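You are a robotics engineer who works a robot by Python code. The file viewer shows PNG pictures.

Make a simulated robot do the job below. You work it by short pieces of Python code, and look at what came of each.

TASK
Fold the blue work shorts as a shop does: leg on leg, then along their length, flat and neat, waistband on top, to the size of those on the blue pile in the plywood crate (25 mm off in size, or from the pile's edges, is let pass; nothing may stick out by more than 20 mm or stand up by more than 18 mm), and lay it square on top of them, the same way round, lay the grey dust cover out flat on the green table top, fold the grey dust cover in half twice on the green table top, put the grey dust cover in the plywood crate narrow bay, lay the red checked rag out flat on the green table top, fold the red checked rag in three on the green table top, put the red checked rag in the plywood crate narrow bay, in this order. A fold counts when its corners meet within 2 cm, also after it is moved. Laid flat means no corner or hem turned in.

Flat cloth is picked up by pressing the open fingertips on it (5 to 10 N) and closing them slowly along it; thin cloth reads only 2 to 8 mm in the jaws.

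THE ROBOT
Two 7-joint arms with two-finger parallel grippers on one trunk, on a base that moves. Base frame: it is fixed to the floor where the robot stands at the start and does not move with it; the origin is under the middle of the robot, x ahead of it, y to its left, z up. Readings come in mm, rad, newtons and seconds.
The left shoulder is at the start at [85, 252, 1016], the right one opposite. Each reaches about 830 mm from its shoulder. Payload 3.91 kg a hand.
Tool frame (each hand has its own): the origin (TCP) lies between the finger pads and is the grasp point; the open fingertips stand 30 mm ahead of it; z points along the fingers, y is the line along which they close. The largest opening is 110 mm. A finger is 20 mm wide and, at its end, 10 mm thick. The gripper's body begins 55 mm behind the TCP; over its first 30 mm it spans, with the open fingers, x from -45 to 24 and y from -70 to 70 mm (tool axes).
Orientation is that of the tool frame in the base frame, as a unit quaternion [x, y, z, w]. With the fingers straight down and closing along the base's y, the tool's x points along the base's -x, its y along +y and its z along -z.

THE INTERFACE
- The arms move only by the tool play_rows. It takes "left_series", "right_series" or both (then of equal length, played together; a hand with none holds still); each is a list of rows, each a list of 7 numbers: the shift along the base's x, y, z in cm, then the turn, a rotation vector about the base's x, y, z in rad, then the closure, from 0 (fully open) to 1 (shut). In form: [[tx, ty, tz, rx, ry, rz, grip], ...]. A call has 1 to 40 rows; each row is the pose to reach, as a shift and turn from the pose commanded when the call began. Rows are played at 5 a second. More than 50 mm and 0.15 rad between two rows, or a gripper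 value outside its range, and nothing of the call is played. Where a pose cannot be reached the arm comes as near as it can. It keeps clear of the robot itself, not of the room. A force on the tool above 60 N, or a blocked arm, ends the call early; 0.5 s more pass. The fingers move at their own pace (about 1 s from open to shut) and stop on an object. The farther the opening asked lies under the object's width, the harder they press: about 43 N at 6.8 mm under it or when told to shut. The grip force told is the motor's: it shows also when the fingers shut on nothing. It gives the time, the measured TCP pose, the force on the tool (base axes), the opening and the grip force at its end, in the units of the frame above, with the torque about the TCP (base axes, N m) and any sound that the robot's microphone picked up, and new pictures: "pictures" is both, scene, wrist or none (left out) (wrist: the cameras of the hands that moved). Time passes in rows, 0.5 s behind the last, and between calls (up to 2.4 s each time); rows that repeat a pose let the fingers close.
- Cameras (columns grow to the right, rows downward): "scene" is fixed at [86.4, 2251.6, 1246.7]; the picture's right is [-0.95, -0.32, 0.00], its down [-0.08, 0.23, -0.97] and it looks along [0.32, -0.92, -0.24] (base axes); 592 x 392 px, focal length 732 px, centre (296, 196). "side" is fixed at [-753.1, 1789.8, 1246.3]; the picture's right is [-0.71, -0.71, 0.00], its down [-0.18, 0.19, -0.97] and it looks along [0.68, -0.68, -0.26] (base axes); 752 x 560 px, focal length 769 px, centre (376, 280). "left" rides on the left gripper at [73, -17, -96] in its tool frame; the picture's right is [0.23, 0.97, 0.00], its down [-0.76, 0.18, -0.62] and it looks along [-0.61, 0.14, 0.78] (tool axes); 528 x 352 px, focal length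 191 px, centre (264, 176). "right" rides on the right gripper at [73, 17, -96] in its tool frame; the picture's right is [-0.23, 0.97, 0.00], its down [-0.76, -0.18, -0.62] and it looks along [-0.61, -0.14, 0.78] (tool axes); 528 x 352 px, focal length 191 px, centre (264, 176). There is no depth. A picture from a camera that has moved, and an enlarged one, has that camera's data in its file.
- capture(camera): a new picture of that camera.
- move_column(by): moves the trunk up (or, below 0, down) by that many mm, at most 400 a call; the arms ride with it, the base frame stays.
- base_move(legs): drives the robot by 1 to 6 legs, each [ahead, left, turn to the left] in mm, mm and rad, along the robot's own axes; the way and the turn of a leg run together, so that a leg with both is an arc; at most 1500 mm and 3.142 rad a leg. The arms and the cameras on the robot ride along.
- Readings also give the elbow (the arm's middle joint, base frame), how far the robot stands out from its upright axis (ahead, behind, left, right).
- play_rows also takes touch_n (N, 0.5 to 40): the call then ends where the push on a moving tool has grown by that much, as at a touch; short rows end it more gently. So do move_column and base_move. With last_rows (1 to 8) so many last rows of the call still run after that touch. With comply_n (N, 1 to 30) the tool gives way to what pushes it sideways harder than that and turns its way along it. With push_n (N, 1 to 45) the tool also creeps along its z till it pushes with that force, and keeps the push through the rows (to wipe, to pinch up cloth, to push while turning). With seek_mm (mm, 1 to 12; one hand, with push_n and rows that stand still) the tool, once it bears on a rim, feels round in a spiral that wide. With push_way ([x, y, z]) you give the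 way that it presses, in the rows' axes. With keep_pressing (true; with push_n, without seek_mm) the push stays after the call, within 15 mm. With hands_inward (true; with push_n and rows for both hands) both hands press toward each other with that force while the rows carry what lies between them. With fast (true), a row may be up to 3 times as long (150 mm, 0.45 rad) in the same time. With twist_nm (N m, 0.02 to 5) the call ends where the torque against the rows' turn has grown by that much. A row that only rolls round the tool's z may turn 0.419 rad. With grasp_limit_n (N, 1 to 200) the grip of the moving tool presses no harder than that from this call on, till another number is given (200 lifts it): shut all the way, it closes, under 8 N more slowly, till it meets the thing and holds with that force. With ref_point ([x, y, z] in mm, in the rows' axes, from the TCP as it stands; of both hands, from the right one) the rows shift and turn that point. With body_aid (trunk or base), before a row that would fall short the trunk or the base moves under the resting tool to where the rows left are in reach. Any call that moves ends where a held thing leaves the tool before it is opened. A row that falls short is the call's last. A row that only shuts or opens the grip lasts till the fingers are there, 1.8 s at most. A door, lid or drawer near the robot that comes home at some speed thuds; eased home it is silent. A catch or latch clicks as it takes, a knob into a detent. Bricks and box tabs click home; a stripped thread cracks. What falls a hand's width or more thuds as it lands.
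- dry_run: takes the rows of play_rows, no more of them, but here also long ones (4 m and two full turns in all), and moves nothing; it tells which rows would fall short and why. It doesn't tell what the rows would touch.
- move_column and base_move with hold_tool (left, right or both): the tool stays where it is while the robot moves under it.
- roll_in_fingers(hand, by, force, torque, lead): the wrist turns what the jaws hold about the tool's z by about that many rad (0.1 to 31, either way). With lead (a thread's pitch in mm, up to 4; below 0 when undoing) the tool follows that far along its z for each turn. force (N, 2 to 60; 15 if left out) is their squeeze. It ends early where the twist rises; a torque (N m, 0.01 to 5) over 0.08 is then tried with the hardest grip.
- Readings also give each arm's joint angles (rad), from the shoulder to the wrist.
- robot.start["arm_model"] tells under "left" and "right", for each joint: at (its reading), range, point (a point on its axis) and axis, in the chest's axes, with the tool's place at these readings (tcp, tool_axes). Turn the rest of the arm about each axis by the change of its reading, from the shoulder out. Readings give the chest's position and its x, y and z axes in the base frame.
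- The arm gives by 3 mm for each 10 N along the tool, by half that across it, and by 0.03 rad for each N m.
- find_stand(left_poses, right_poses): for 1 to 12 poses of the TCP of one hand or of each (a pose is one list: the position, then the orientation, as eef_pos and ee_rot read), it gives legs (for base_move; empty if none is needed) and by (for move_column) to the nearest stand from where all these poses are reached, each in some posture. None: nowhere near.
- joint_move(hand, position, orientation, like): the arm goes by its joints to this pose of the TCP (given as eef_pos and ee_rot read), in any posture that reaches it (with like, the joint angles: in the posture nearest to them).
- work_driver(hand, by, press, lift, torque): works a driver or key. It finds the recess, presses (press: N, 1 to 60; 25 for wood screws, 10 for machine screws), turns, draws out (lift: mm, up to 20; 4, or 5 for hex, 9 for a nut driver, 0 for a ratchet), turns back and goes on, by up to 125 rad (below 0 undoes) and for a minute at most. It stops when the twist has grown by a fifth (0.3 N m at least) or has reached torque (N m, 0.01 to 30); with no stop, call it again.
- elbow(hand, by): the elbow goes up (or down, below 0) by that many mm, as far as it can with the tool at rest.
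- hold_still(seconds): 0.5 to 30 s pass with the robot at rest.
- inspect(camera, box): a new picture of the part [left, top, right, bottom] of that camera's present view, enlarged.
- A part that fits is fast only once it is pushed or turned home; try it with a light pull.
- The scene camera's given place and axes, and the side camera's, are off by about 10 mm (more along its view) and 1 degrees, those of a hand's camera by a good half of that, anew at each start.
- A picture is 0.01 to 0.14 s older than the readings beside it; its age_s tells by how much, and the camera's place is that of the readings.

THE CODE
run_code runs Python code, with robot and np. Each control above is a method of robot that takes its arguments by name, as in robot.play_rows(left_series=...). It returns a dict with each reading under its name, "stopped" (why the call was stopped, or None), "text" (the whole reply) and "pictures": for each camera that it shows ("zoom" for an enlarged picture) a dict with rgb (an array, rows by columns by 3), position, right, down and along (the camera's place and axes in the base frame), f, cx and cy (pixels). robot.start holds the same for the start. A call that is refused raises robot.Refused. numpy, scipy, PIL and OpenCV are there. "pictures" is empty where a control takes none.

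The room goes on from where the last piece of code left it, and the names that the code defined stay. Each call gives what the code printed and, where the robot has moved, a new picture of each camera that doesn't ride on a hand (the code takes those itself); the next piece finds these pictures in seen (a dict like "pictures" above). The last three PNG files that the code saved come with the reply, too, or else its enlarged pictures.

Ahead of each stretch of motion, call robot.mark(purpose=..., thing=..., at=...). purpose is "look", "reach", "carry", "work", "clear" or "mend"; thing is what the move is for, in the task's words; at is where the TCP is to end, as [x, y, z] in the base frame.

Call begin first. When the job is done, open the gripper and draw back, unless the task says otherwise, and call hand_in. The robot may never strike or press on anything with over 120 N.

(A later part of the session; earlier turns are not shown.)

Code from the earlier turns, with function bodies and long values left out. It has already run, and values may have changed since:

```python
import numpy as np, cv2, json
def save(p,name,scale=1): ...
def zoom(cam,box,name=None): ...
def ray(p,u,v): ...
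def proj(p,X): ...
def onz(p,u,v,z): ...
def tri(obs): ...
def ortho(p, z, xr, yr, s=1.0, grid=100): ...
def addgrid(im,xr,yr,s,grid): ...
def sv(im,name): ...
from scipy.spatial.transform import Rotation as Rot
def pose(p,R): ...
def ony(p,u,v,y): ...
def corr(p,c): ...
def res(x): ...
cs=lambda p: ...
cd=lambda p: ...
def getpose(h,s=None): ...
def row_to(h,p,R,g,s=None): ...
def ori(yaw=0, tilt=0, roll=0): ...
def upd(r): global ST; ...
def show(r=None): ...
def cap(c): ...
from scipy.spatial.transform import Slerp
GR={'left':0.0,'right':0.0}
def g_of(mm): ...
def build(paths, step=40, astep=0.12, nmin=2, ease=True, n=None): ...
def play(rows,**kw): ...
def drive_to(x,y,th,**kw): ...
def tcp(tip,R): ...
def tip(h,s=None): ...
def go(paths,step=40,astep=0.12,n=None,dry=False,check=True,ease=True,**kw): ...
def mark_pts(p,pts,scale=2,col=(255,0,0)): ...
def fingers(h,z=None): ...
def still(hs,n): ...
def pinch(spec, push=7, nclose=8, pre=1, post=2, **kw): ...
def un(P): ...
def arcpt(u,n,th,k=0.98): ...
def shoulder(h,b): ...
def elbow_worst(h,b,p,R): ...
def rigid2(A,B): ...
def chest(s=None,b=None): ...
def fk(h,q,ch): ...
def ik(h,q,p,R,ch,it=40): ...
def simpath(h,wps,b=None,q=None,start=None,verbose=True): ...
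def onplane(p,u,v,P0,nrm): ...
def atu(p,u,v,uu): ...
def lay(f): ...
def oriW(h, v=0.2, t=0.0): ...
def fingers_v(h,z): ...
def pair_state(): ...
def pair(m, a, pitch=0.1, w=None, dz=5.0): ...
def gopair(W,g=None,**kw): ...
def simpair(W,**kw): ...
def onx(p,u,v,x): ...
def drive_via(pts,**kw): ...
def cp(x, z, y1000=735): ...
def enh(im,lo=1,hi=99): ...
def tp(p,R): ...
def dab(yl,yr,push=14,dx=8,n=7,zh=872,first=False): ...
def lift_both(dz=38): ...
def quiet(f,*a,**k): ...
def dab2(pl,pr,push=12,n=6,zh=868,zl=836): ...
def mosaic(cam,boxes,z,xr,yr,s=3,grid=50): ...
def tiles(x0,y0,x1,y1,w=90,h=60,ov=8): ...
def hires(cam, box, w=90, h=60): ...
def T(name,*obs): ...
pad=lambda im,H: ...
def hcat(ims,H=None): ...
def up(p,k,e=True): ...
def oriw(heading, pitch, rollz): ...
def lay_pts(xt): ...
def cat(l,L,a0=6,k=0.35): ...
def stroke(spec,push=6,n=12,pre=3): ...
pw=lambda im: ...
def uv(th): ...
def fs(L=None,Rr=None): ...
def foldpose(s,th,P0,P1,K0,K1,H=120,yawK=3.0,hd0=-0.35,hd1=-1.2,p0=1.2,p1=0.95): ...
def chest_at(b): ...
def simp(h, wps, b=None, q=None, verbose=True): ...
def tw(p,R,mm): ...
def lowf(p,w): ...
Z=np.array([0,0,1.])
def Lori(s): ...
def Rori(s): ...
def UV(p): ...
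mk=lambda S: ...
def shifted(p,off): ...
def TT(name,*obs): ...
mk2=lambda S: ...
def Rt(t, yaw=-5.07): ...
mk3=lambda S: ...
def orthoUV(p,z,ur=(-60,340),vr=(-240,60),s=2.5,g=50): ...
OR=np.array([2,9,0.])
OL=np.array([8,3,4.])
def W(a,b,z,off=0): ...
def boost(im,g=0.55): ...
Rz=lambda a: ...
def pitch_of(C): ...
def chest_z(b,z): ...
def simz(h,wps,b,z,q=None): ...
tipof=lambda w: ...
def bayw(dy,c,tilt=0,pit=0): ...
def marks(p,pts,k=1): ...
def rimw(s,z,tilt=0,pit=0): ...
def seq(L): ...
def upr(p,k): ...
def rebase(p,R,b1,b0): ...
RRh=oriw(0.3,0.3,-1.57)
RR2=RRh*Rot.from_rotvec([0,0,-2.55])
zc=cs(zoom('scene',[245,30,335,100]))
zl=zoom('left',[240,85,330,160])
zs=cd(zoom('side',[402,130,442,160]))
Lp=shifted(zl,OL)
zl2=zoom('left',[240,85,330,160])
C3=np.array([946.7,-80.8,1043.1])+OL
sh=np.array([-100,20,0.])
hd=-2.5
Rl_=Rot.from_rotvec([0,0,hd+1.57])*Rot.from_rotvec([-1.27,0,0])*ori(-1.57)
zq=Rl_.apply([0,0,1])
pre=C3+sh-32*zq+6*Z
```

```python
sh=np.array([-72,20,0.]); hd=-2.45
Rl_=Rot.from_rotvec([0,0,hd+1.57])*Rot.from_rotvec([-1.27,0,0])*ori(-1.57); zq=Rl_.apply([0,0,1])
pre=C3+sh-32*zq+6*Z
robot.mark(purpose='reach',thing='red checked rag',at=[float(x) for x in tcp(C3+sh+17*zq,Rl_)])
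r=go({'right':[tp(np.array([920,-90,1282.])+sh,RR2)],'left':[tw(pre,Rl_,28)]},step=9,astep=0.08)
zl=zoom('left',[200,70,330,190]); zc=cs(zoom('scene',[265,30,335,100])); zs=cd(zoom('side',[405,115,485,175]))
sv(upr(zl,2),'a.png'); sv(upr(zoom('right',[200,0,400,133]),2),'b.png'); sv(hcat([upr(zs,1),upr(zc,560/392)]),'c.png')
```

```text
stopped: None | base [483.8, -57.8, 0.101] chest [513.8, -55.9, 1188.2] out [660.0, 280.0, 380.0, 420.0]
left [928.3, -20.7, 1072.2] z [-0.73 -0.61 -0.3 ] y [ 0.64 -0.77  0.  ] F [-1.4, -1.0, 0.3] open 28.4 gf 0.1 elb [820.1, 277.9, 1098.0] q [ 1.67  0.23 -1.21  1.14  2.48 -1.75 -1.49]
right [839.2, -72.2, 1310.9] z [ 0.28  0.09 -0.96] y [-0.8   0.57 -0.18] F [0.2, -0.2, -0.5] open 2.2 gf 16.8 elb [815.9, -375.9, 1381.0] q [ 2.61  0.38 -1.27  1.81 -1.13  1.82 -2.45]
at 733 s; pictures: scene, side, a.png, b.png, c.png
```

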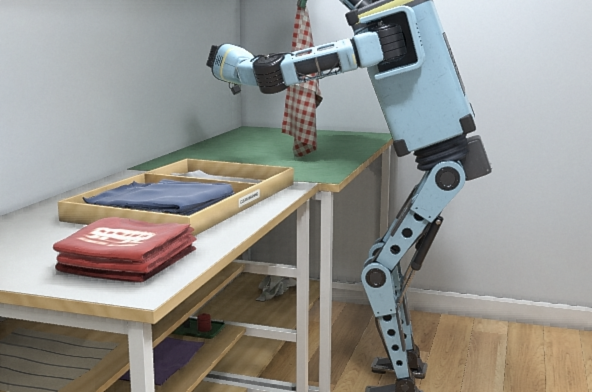

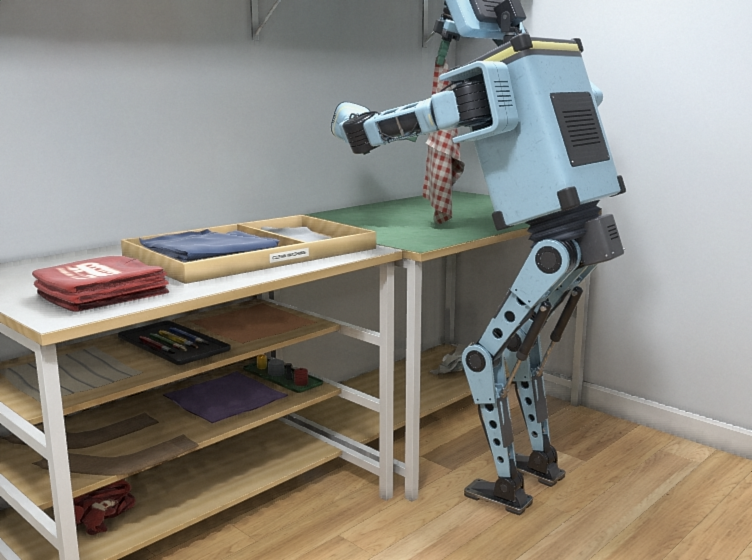

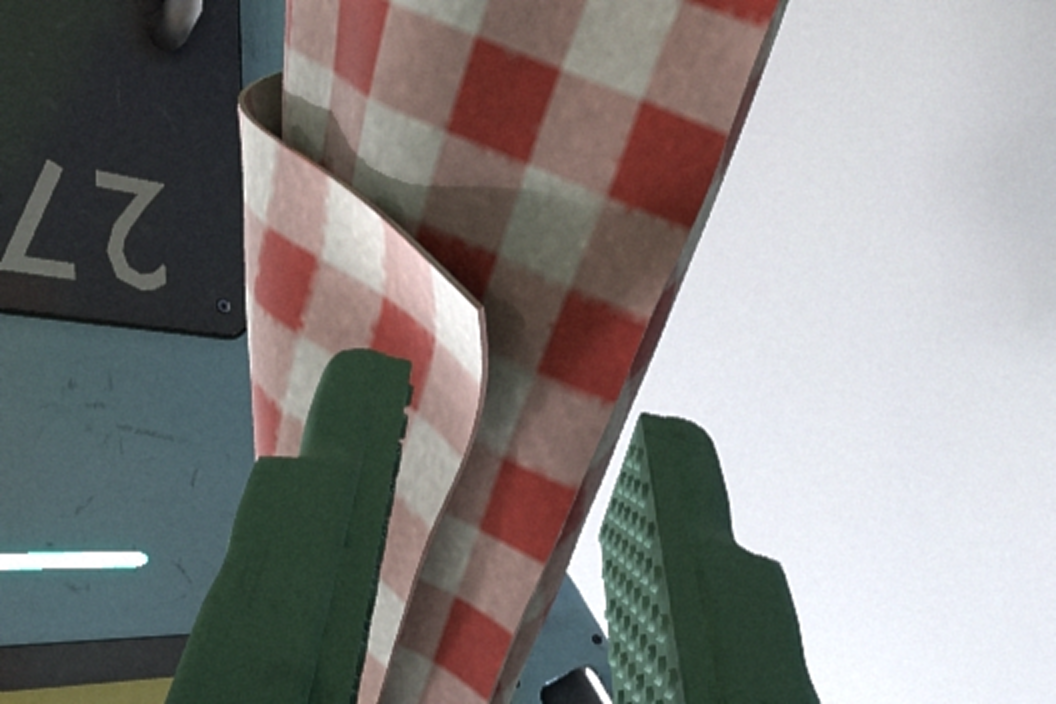

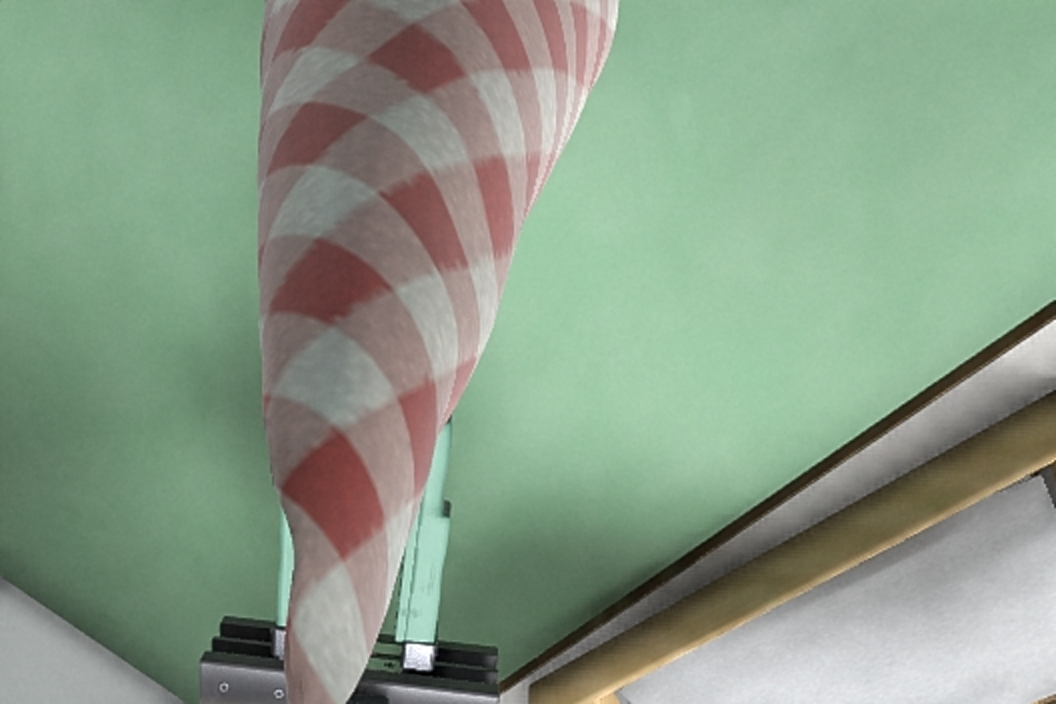

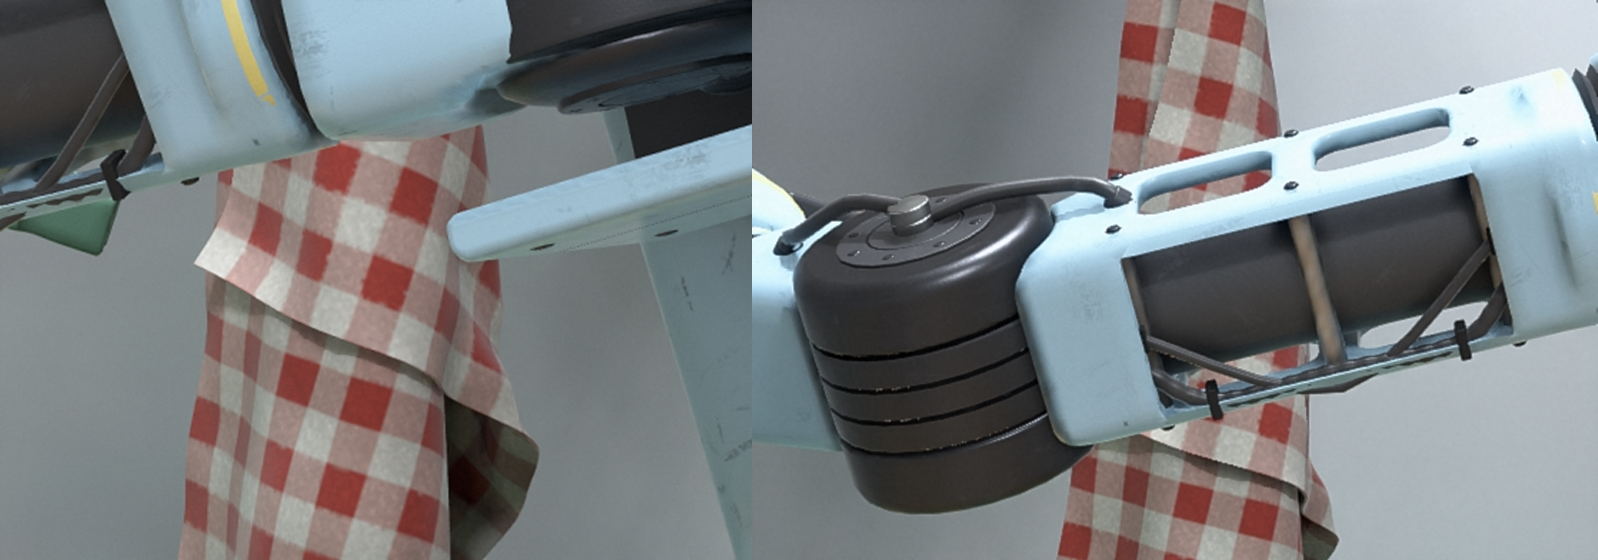

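```python
zl=zoom('left',[215,85,315,185]); zs=cd(zoom('side',[415,128,450,154]))
sv(upr(zl,2),'a.png'); sv(upr(zs,1.4),'b.png')
```

```text
at 736 s; pictures: a.png, b.png
```

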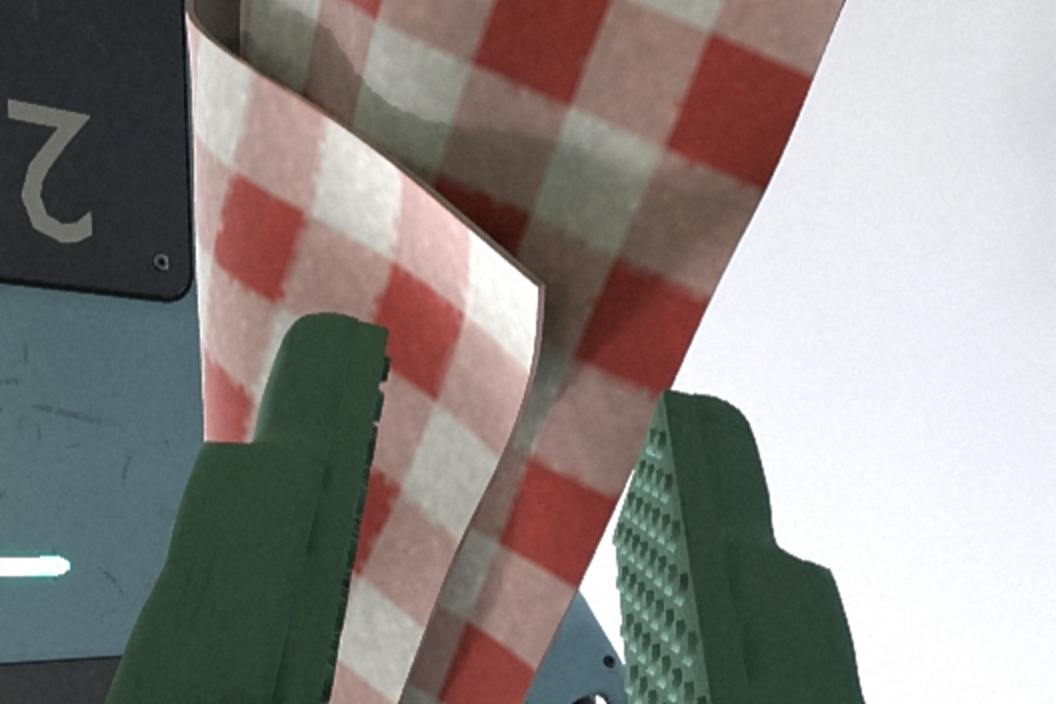

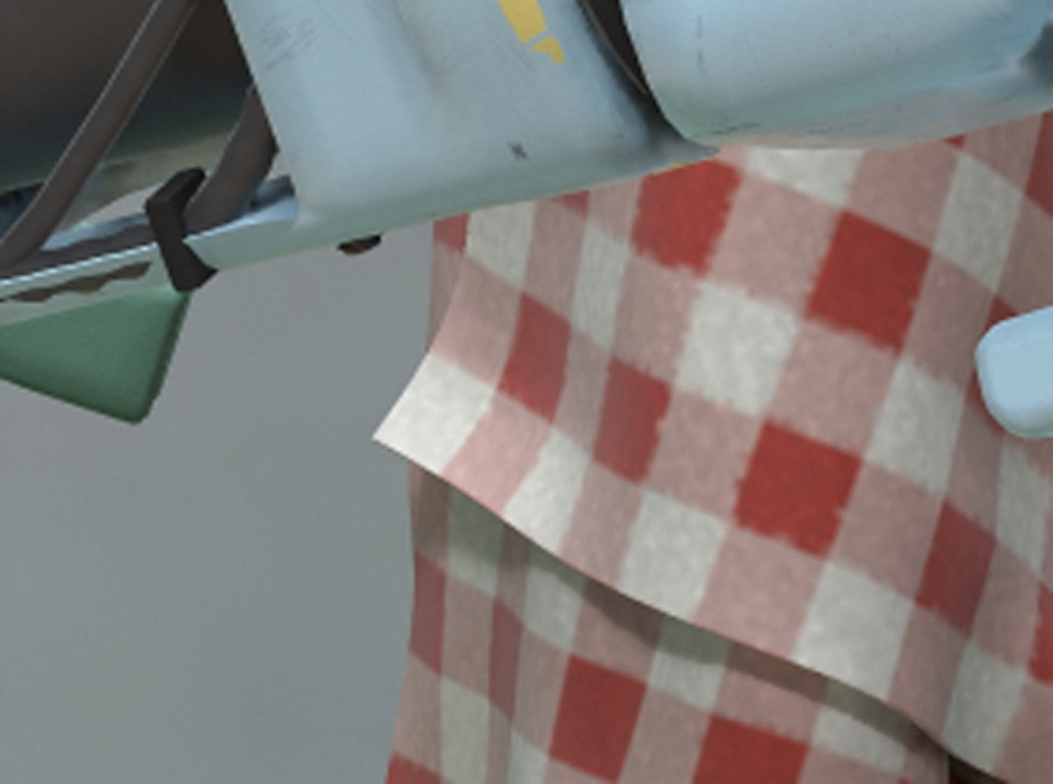

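```python
Rn=getpose('left')[1]; tl=tip('left'); zsL=shifted(zs,-OL)
def rel(n,p1,p2):
    X,e=tri([(zl,p1[0]/2,p1[1]/2),(zsL,p2[0]/1.4,p2[1]/1.4)]); print(n,Rn.inv().apply(X-tl).round(1),e)
rel('C3',(542,287),(372,437)); rel('H1 1',(470,228),(441,474)); rel('H1 2',(402,173),(503,516)); rel('H1 3',(326,118),(556,557))
rel('H4 1',(530,382),(430,349)); rel('H4 2',(500,468),(464,258)); rel('in11',(462,315),(497,391))
rel('finger corner',(386,326),(137,423))
rel('body red a',(745,110),(505,640)); rel('body red b',(745,110),(425,615));rel('body red c',(640,330),(432,510)); rel('body red d',(543,45),(600,715)); rel('body red e',(543,45),(505,650))
for p in [(10,-14,0),(10,14,0)]: print(proj(zl,tl+Rn.apply(p))*2, proj(zsL,tl+Rn.apply(p))*1.4)
```

```text
C3 [ 7.   1.3 30.2] [0.2, 0.2]
H1 1 [ 8.  -8.1 41.1] [0.2, 0.2]
H1 2 [  9.7 -17.9  51. ] [0.5, 0.5]
H1 3 [ 11.6 -29.2  59.7] [0.6, 0.6]
H4 1 [-7.3  3.4 33.8] [0.6, 0.6]
H4 2 [-21.    2.4  34.3] [0.8, 0.8]
in11 [-5.3 -6.6 44.8] [0.4, 0.4]
finger corner [ 13.4 -16.5  -1.8] [0.5, 0.5]
body red a [28.2 24.4 56.7] [2.4, 2.4]
body red b [29.6 22.  45.2] [0.9, 0.9]
body red c [ 8.6 15.1 38.4] [7.5, 7.5]
body red d [28.8 -2.6 71.9] [5.0, 5.0]
body red e [28.3 -3.2 57.3] [0.9, 0.9]
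[407.294 349.013] [157.818 398.932]
[669.776 404.778] [166.067 382.068]
at 736 s; pictures: none, as the robot has not moved
```

```python
r=go({'left':[tw(tl+Rn.apply([-4,-0.5,22]),Rn,23),tw(tl+Rn.apply([-4,-0.5,47]),Rn,22)]},step=12)
sv(upr(zoom('left',[215,85,315,185]),2),'a.png')
g0=GR['left']; play({'left_series':[[0,0,0,0,0,0,g0+(1-g0)*f] for f in (0.33,0.66,1,1)]}); show()
sv(upr(zoom('left',[215,85,315,185]),2),'b.png'); sv(upr(zoom('side',[415,128,450,154]),1.4),'c.png')
```

```text
stopped: None | base [483.9, -57.8, 0.101] chest [513.8, -55.8, 1188.2] out [620.0, 280.0, 380.0, 420.0]
left [892.9, -49.7, 1061.7] z [-0.73 -0.61 -0.3 ] y [ 0.64 -0.77  0.  ] F [-1.5, -1.3, 0.3] open 19.4 gf 0.1 elb [814.1, 281.0, 1079.9] q [ 1.61  0.24 -1.21  1.31  2.44 -1.62 -1.42]
right [839.6, -72.2, 1310.7] z [ 0.28  0.09 -0.96] y [-0.8   0.57 -0.18] F [0.1, -0.1, -0.5] open 2.2 gf 16.9 elb [815.9, -375.9, 1381.0] q [ 2.61  0.38 -1.27  1.81 -1.13  1.82 -2.45]
stopped: None | base [483.8, -57.8, 0.101] chest [513.8, -55.8, 1188.2] out [620.0, 280.0, 380.0, 420.0]
left [893.0, -49.6, 1061.8] z [-0.73 -0.61 -0.3 ] y [ 0.64 -0.77  0.  ] F [-1.4, -1.4, 0.2] open 1.8 gf 43.2 elb [814.0, 282.0, 1080.0] q [ 1.61  0.24 -1.21  1.31  2.44 -1.62 -1.42]
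right [839.6, -72.2, 1310.7] z [ 0.28  0.09 -0.96] y [-0.8   0.57 -0.18] F [0.3, -0.2, -0.5] open 2.2 gf 16.8 elb [815.9, -375.9, 1381.0] q [ 2.61  0.38 -1.27  1.81 -1.13  1.82 -2.45]
at 740 s; pictures: scene, side, a.png, b.png, c.png
```

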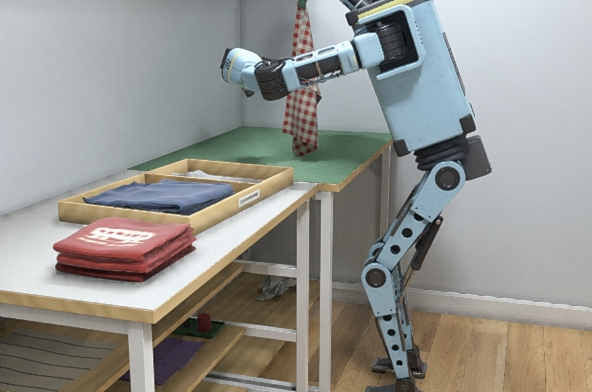

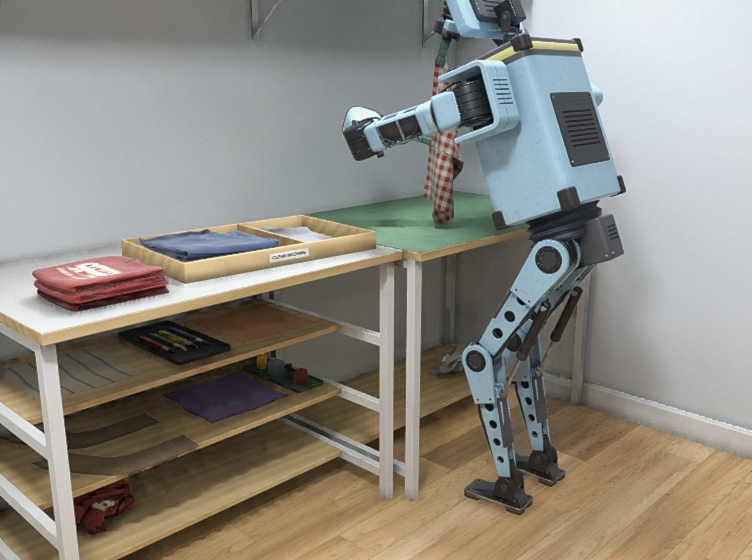

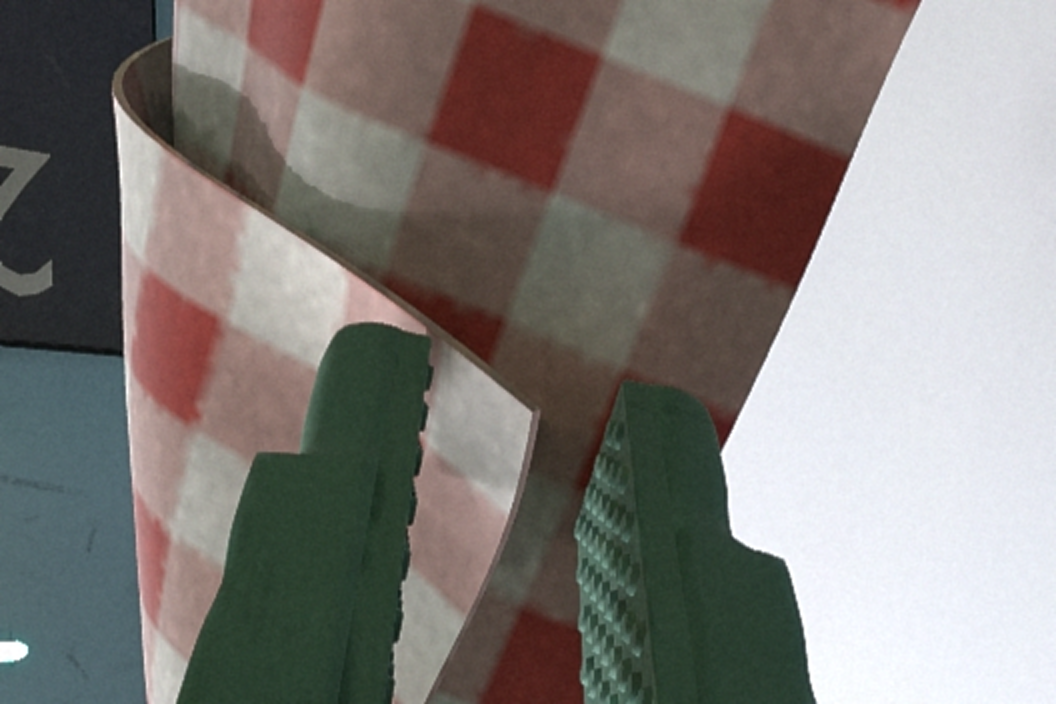

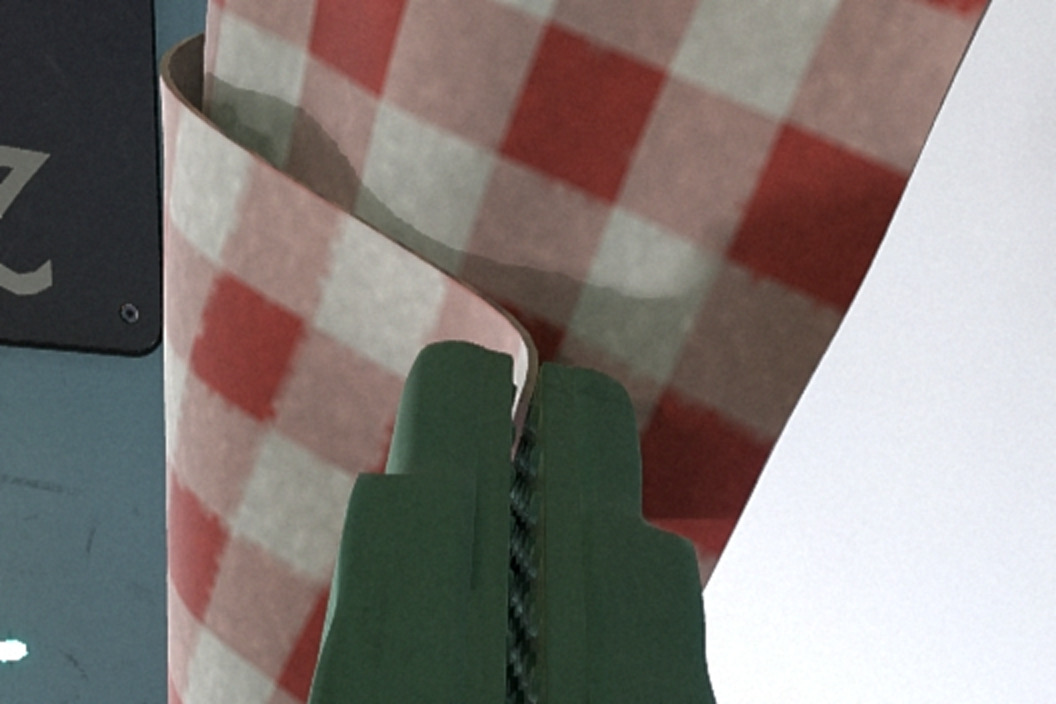

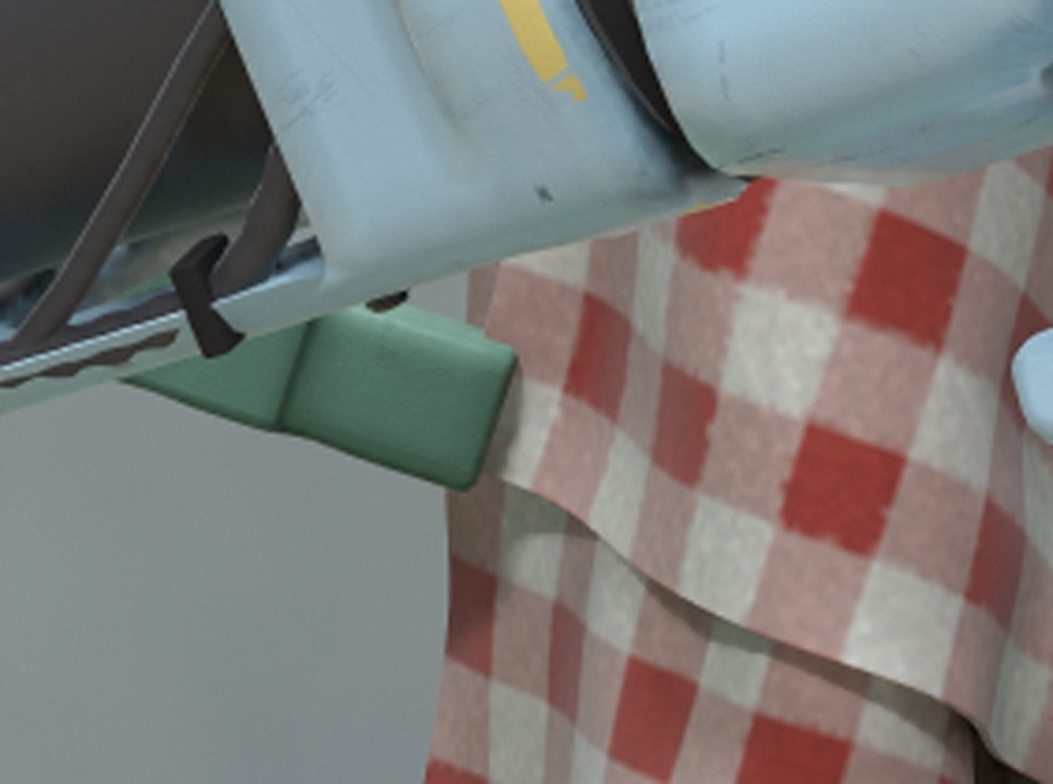

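```python
RH=oriw(0,0.3,-1.57)
Lm=Slerp([0,1],Rot.concatenate([Rn,RH]))
Rr1=lambda a:RRh*Rot.from_rotvec([0,0,-a])
paths={'left':[tp(np.array([888,8,1078.]),Lm(0.33)),tp(np.array([880,82,1145.]),Lm(0.7)),tp(np.array([856,103,1219.]),RH)],
       'right':[tp(np.array([852,-95,1272.]),Rr1(1.7)),tp(np.array([852,-113,1245.]),Rr1(0.75)),tp(np.array([850,-120,1215.]),RH)]}
simp('right',[tipof(w) for w in paths['right']]); simp('left',[tipof(w) for w in paths['left']])
robot.mark(purpose='work',thing='red checked rag',at=[847,103,1248])
r=go(paths,step=25,astep=0.13)
zc=cs(zoom('scene',[220,10,400,180])); zs=cd(zoom('side',[340,60,540,240]))
sv(hcat([upr(cap('left'),1.4),upr(cap('right'),1.4)]),'a.png'); sv(upr(zc,1.75),'b.png'); sv(upr(zs,1.4),'c.png')
```

```text
right q [ 2.88  0.53 -1.72  2.06 -1.02  1.51 -0.01] margin 0.09 j1 err 0 elbow [ 758. -427. 1419.] min y -435 z 1383
  left q [ 2.5   0.62 -1.35  2.03  1.92 -1.77 -0.19] margin 0.23 j6 err 0 elbow [ 730.  391. 1335.] min y 310 z 1096
stopped: None | base [483.8, -57.8, 0.101] chest [513.6, -55.9, 1188.8] out [420.0, 280.0, 490.0, 460.0]
left [846.6, 103.4, 1247.4] z [ 0.3  -0.   -0.96] y [0.96 0.   0.3 ] F [0.0, 0.1, -0.3] open 1.8 gf 42.4 elb [731.1, 391.9, 1334.9] q [ 2.5   0.62 -1.34  2.03  1.92 -1.77 -0.19]
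right [841.3, -119.8, 1244.4] z [ 0.29  0.   -0.96] y [0.96 0.   0.29] F [0.2, -0.4, 0.0] open 2.2 gf 17.0 elb [790.9, -425.9, 1387.0] q [ 2.7   0.54 -1.53  2.06 -1.1   1.65  0.07]
at 746 s; pictures: scene, side, a.png, b.png, c.png
```

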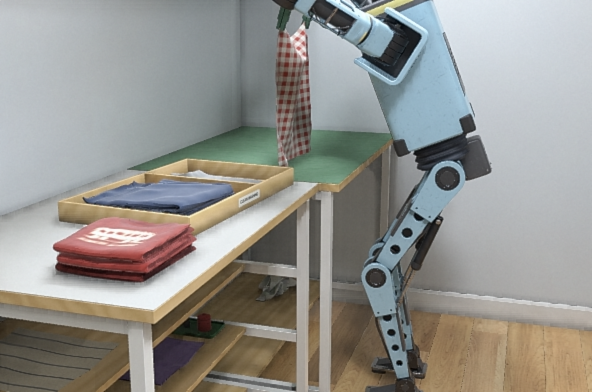

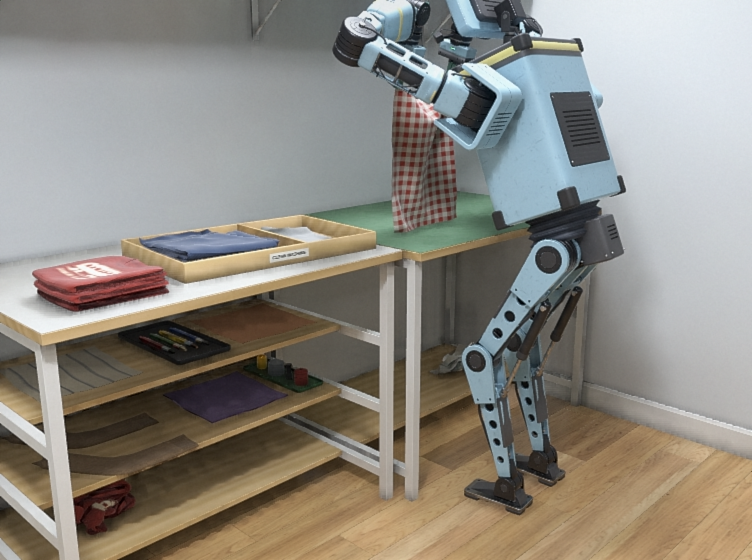

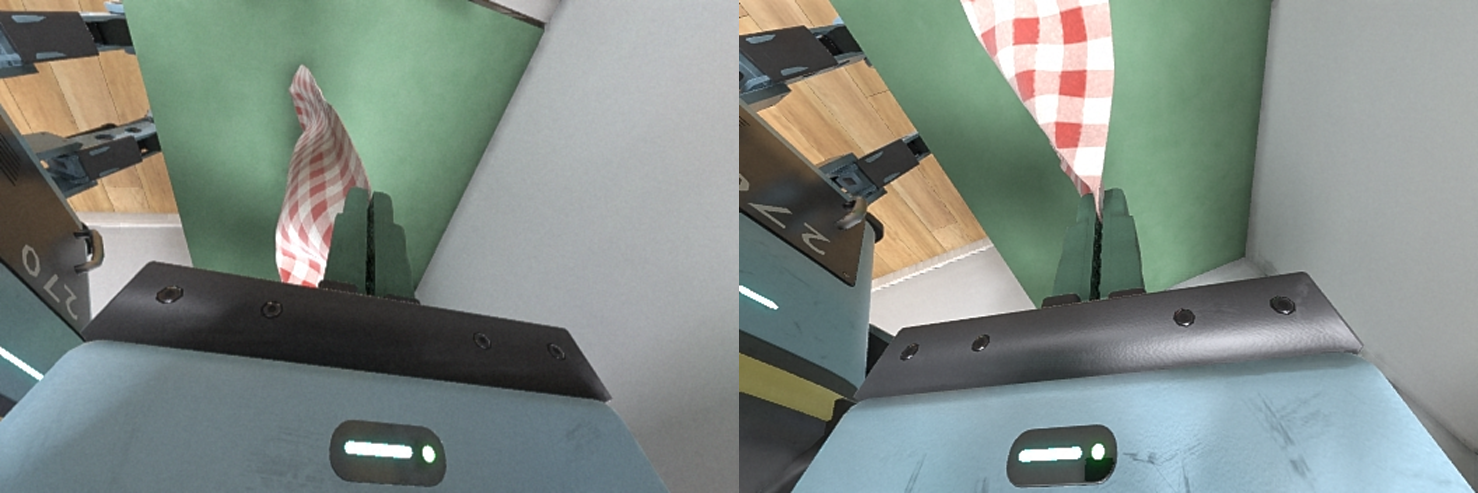

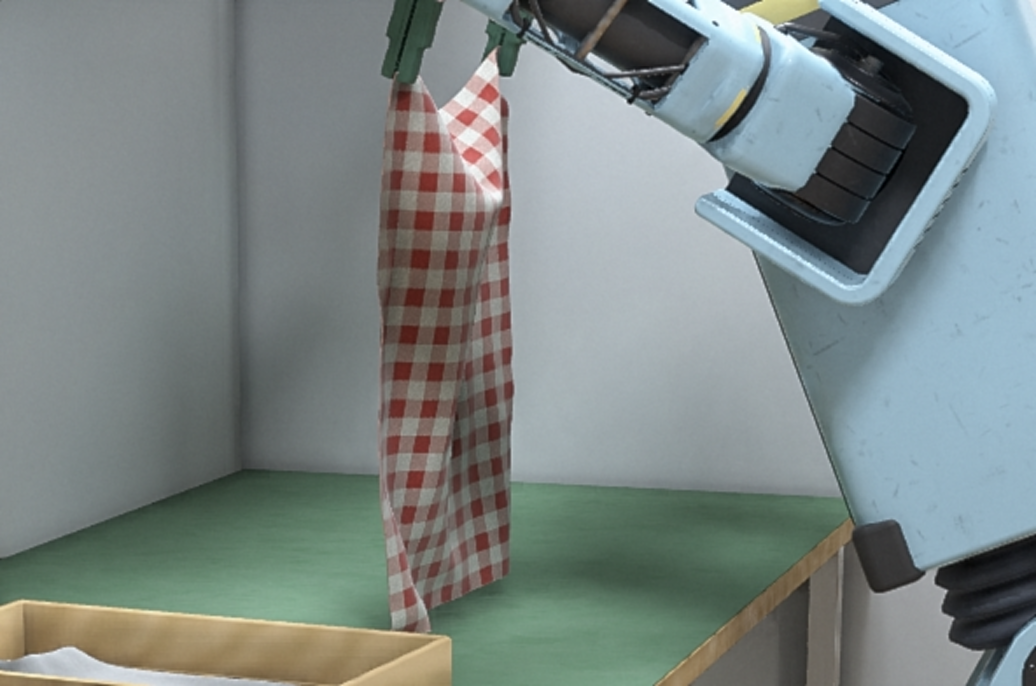

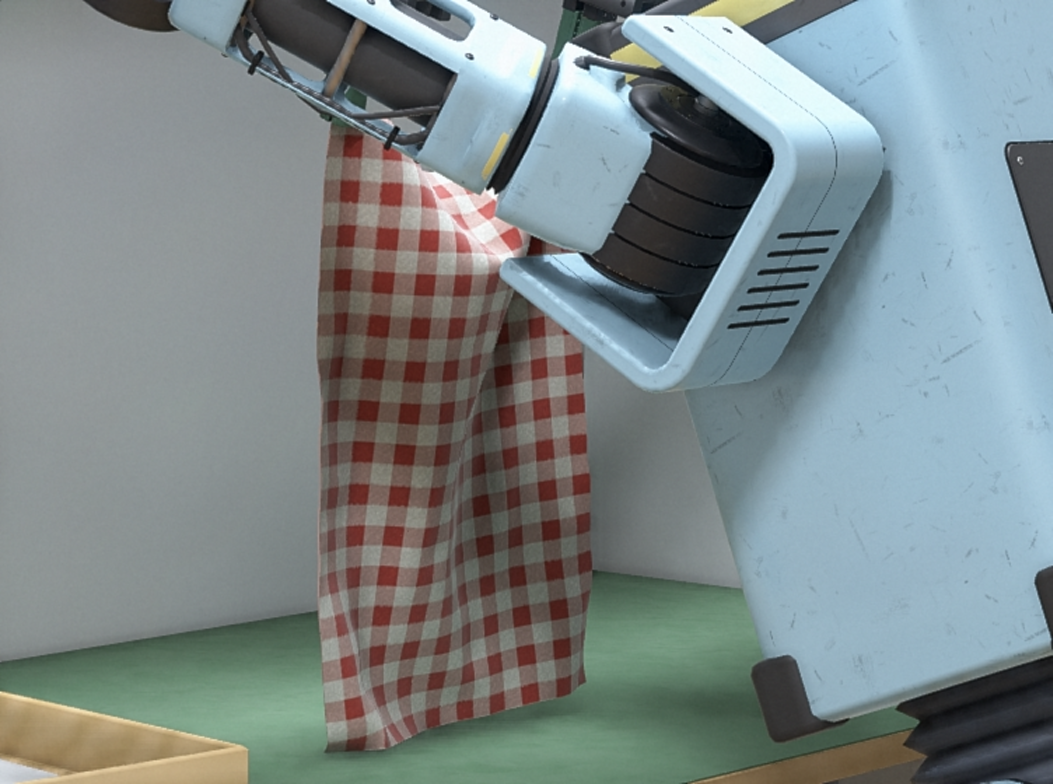

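```python
zs=cd(zoom('side',[380,170,470,240])); zc=cs(zoom('scene',[262,5,332,75])); zc2=cs(zoom('scene',[255,120,335,175]))
sv(upr(zs,1.4),'a.png'); sv(upr(zc,1.75),'b.png'); sv(upr(zc2,1.75),'c.png')
```

```text
at 748 s; pictures: a.png, b.png, c.png
```

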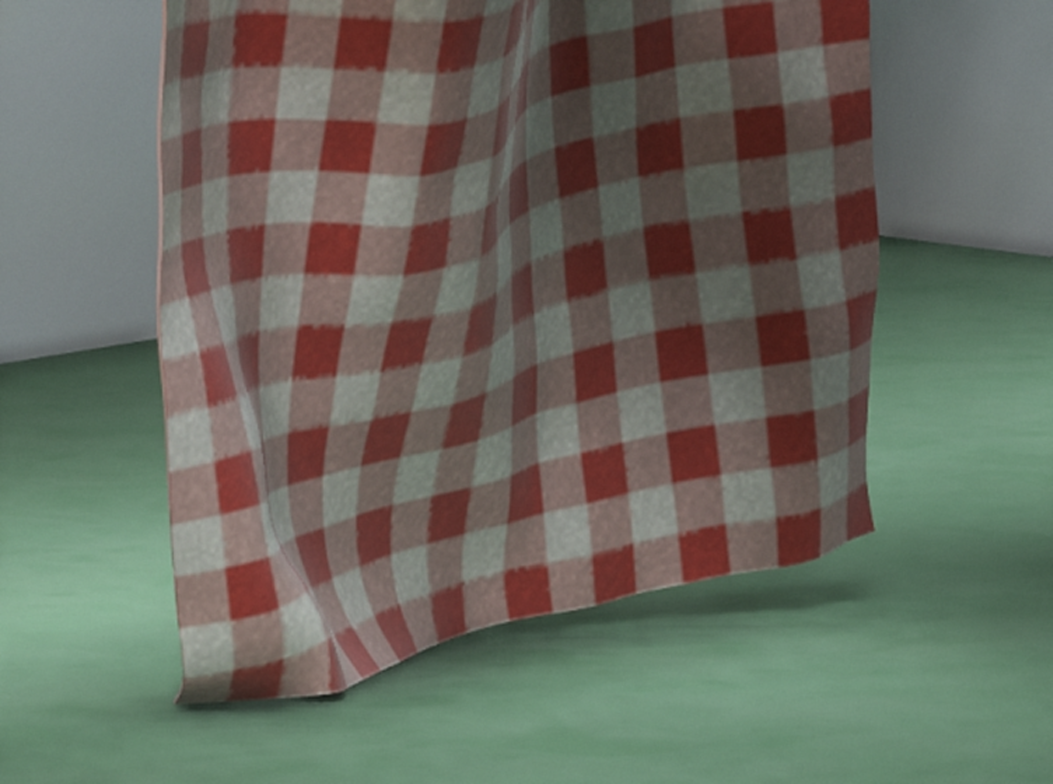

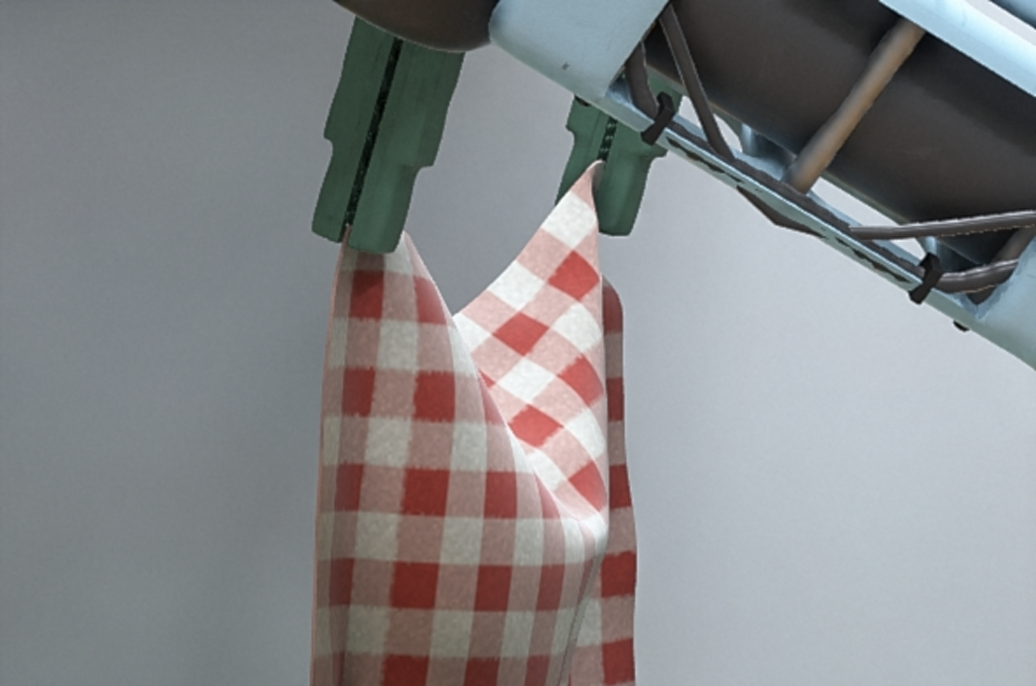

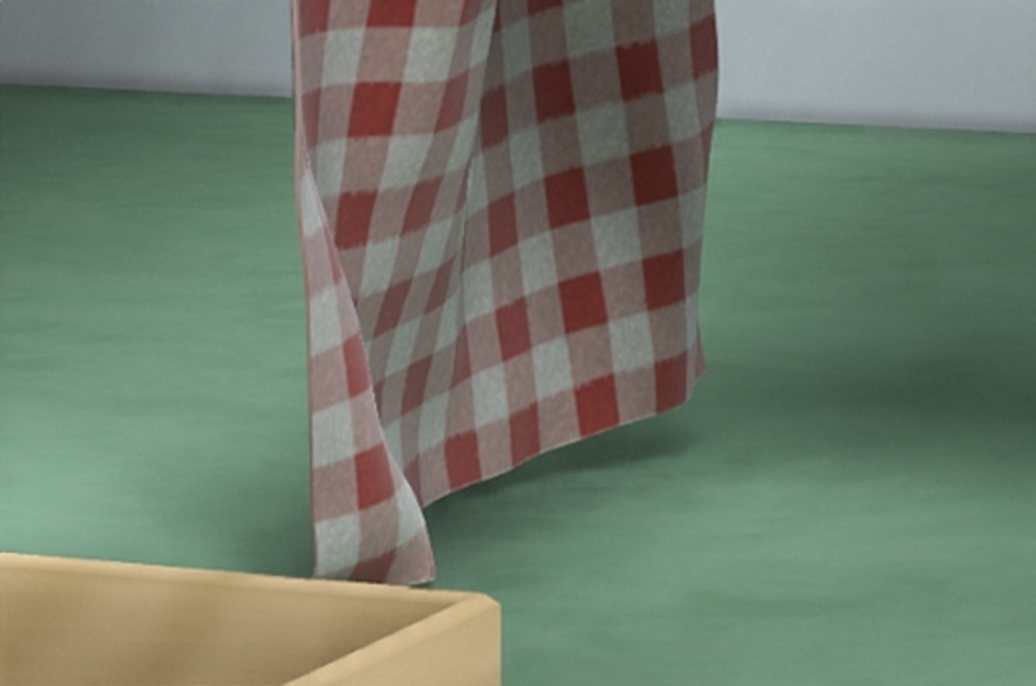

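```python
T('R corner',(zs,1.4,874,530),(zc2,1.75,705,373)); T('L corner',(zs,1.4,176,701),(zc2,1.75,315,577))
print(tip('left')-OL,tip('right')-OR)
thr=0.1; ur=np.array([np.cos(thr),np.sin(thr),0]); vr=np.array([-np.sin(thr),np.cos(thr),0]); B0=np.array([483.8,-57.8,0])
HL,HR=439,422
def layw(s,h,pit,half=126.5):
    # s: ahead of B0, h: height of the right fingertip above the table
    d=HL-HR; fr=np.clip(h/HR,0,1); R_=oriw(thr,pit,thr-1.57)
    return tp(B0+(s-d*(1-fr))*ur+half*vr+(778+h+d*fr)*Z+OL,R_),tp(B0+s*ur-half*vr+(778+h)*Z+OR,R_)
def lseq(L,**k):
    w=[layw(*x,**k) for x in L]; return {'left':[x[0] for x in w],'right':[x[1] for x in w]}
fw=[(450,455,0.35),(600,455,0.5),(725,445,0.62)]
dn=[(715,424,0.62),(690,411,0.6),(650,385,0.55),(560,305,0.45),(465,205,0.35)]
S=lseq(fw+dn)
for h in ('left','right'): simp(h,[tipof(w) for w in S[h]])
print(go(S,step=45,dry=True))
```

```text
R corner (array([ 834.6, -168.9,  797.4]), [0.4, 0.4])
L corner (array([854. , 107.4, 785.7]), [3.4, 3.4])
[ 847.494  100.329 1214.749] [ 848.108 -128.71  1215.722]
  left q [ 2.1   0.66 -1.66  2.13  1.31 -1.47 -0.08] margin 0.19 j6 err 0 elbow [ 766.  403. 1219.] min y 247 z 1219
  right q [ 2.24  0.59 -1.86  2.11 -1.79  1.32 -0.02] margin 0.29 j1 err 0 elbow [ 856. -436. 1255.] min y -436 z 1255
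DRY 24 every row is in reach
True
at 748 s; pictures: scene, side
```

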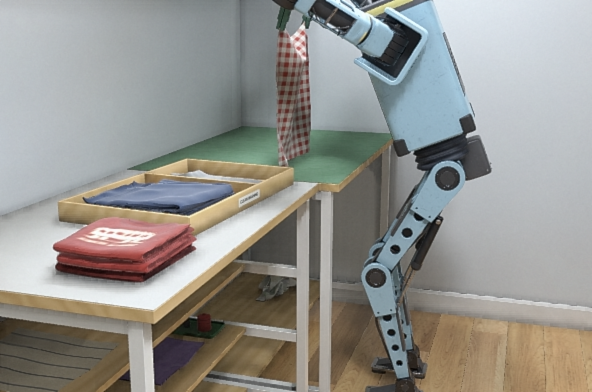

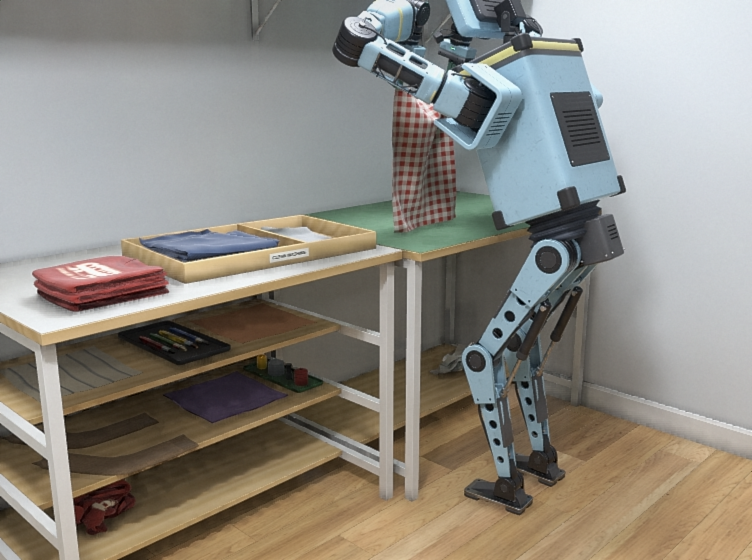

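```python
robot.mark(purpose='work',thing='red checked rag',at=[930,115,1030])
r=go(lseq(fw),step=26)
sv(zoom('side',[300,60,480,230])['rgb'],'c.png')
r=go(lseq(dn),step=22)
zs=cd(zoom('side',[300,120,480,250]))
sv(hcat([upr(cap('left'),1.4),upr(cap('right'),1.4)]),'a.png'); sv(upr(zs,1.4),'b.png')
```

```text
stopped: None | base [483.8, -57.8, 0.101] chest [513.3, -55.8, 1189.5] out [750.0, 280.0, 340.0, 360.0]
left [1183.4, 141.3, 1268.4] z [ 0.58  0.06 -0.82] y [0.81 0.08 0.58] F [-0.3, 0.4, -0.4] open 1.8 gf 43.1 elb [811.9, 245.1, 1308.1] q [ 2.33  0.14 -1.49  0.71  1.38 -1.42 -1.  ]
right [1201.6, -104.6, 1246.9] z [ 0.58  0.06 -0.81] y [0.81 0.08 0.58] F [0.0, -0.2, -0.4] open 2.2 gf 17.4 elb [864.1, -305.0, 1315.0] q [ 2.38  0.18 -1.68  0.85 -1.62  1.34 -0.89]
stopped: None | base [483.9, -57.8, 0.101] chest [513.7, -56.1, 1189.4] out [500.0, 280.0, 500.0, 480.0]
left [923.1, 115.9, 1023.2] z [ 0.33  0.03 -0.94] y [0.94 0.09 0.34] F [0.0, -0.1, 0.3] open 1.8 gf 42.9 elb [765.8, 402.9, 1223.0] q [ 2.11  0.65 -1.68  2.13  1.32 -1.46 -0.08]
right [951.3, -129.4, 1011.7] z [ 0.35  0.04 -0.94] y [0.93 0.09 0.35] F [0.2, -0.3, 0.0] open 2.2 gf 16.9 elb [856.1, -436.2, 1256.9] q [ 2.24  0.59 -1.87  2.11 -1.79  1.32 -0.01]
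at 757 s; pictures: scene, side, c.png, a.png, b.png
```

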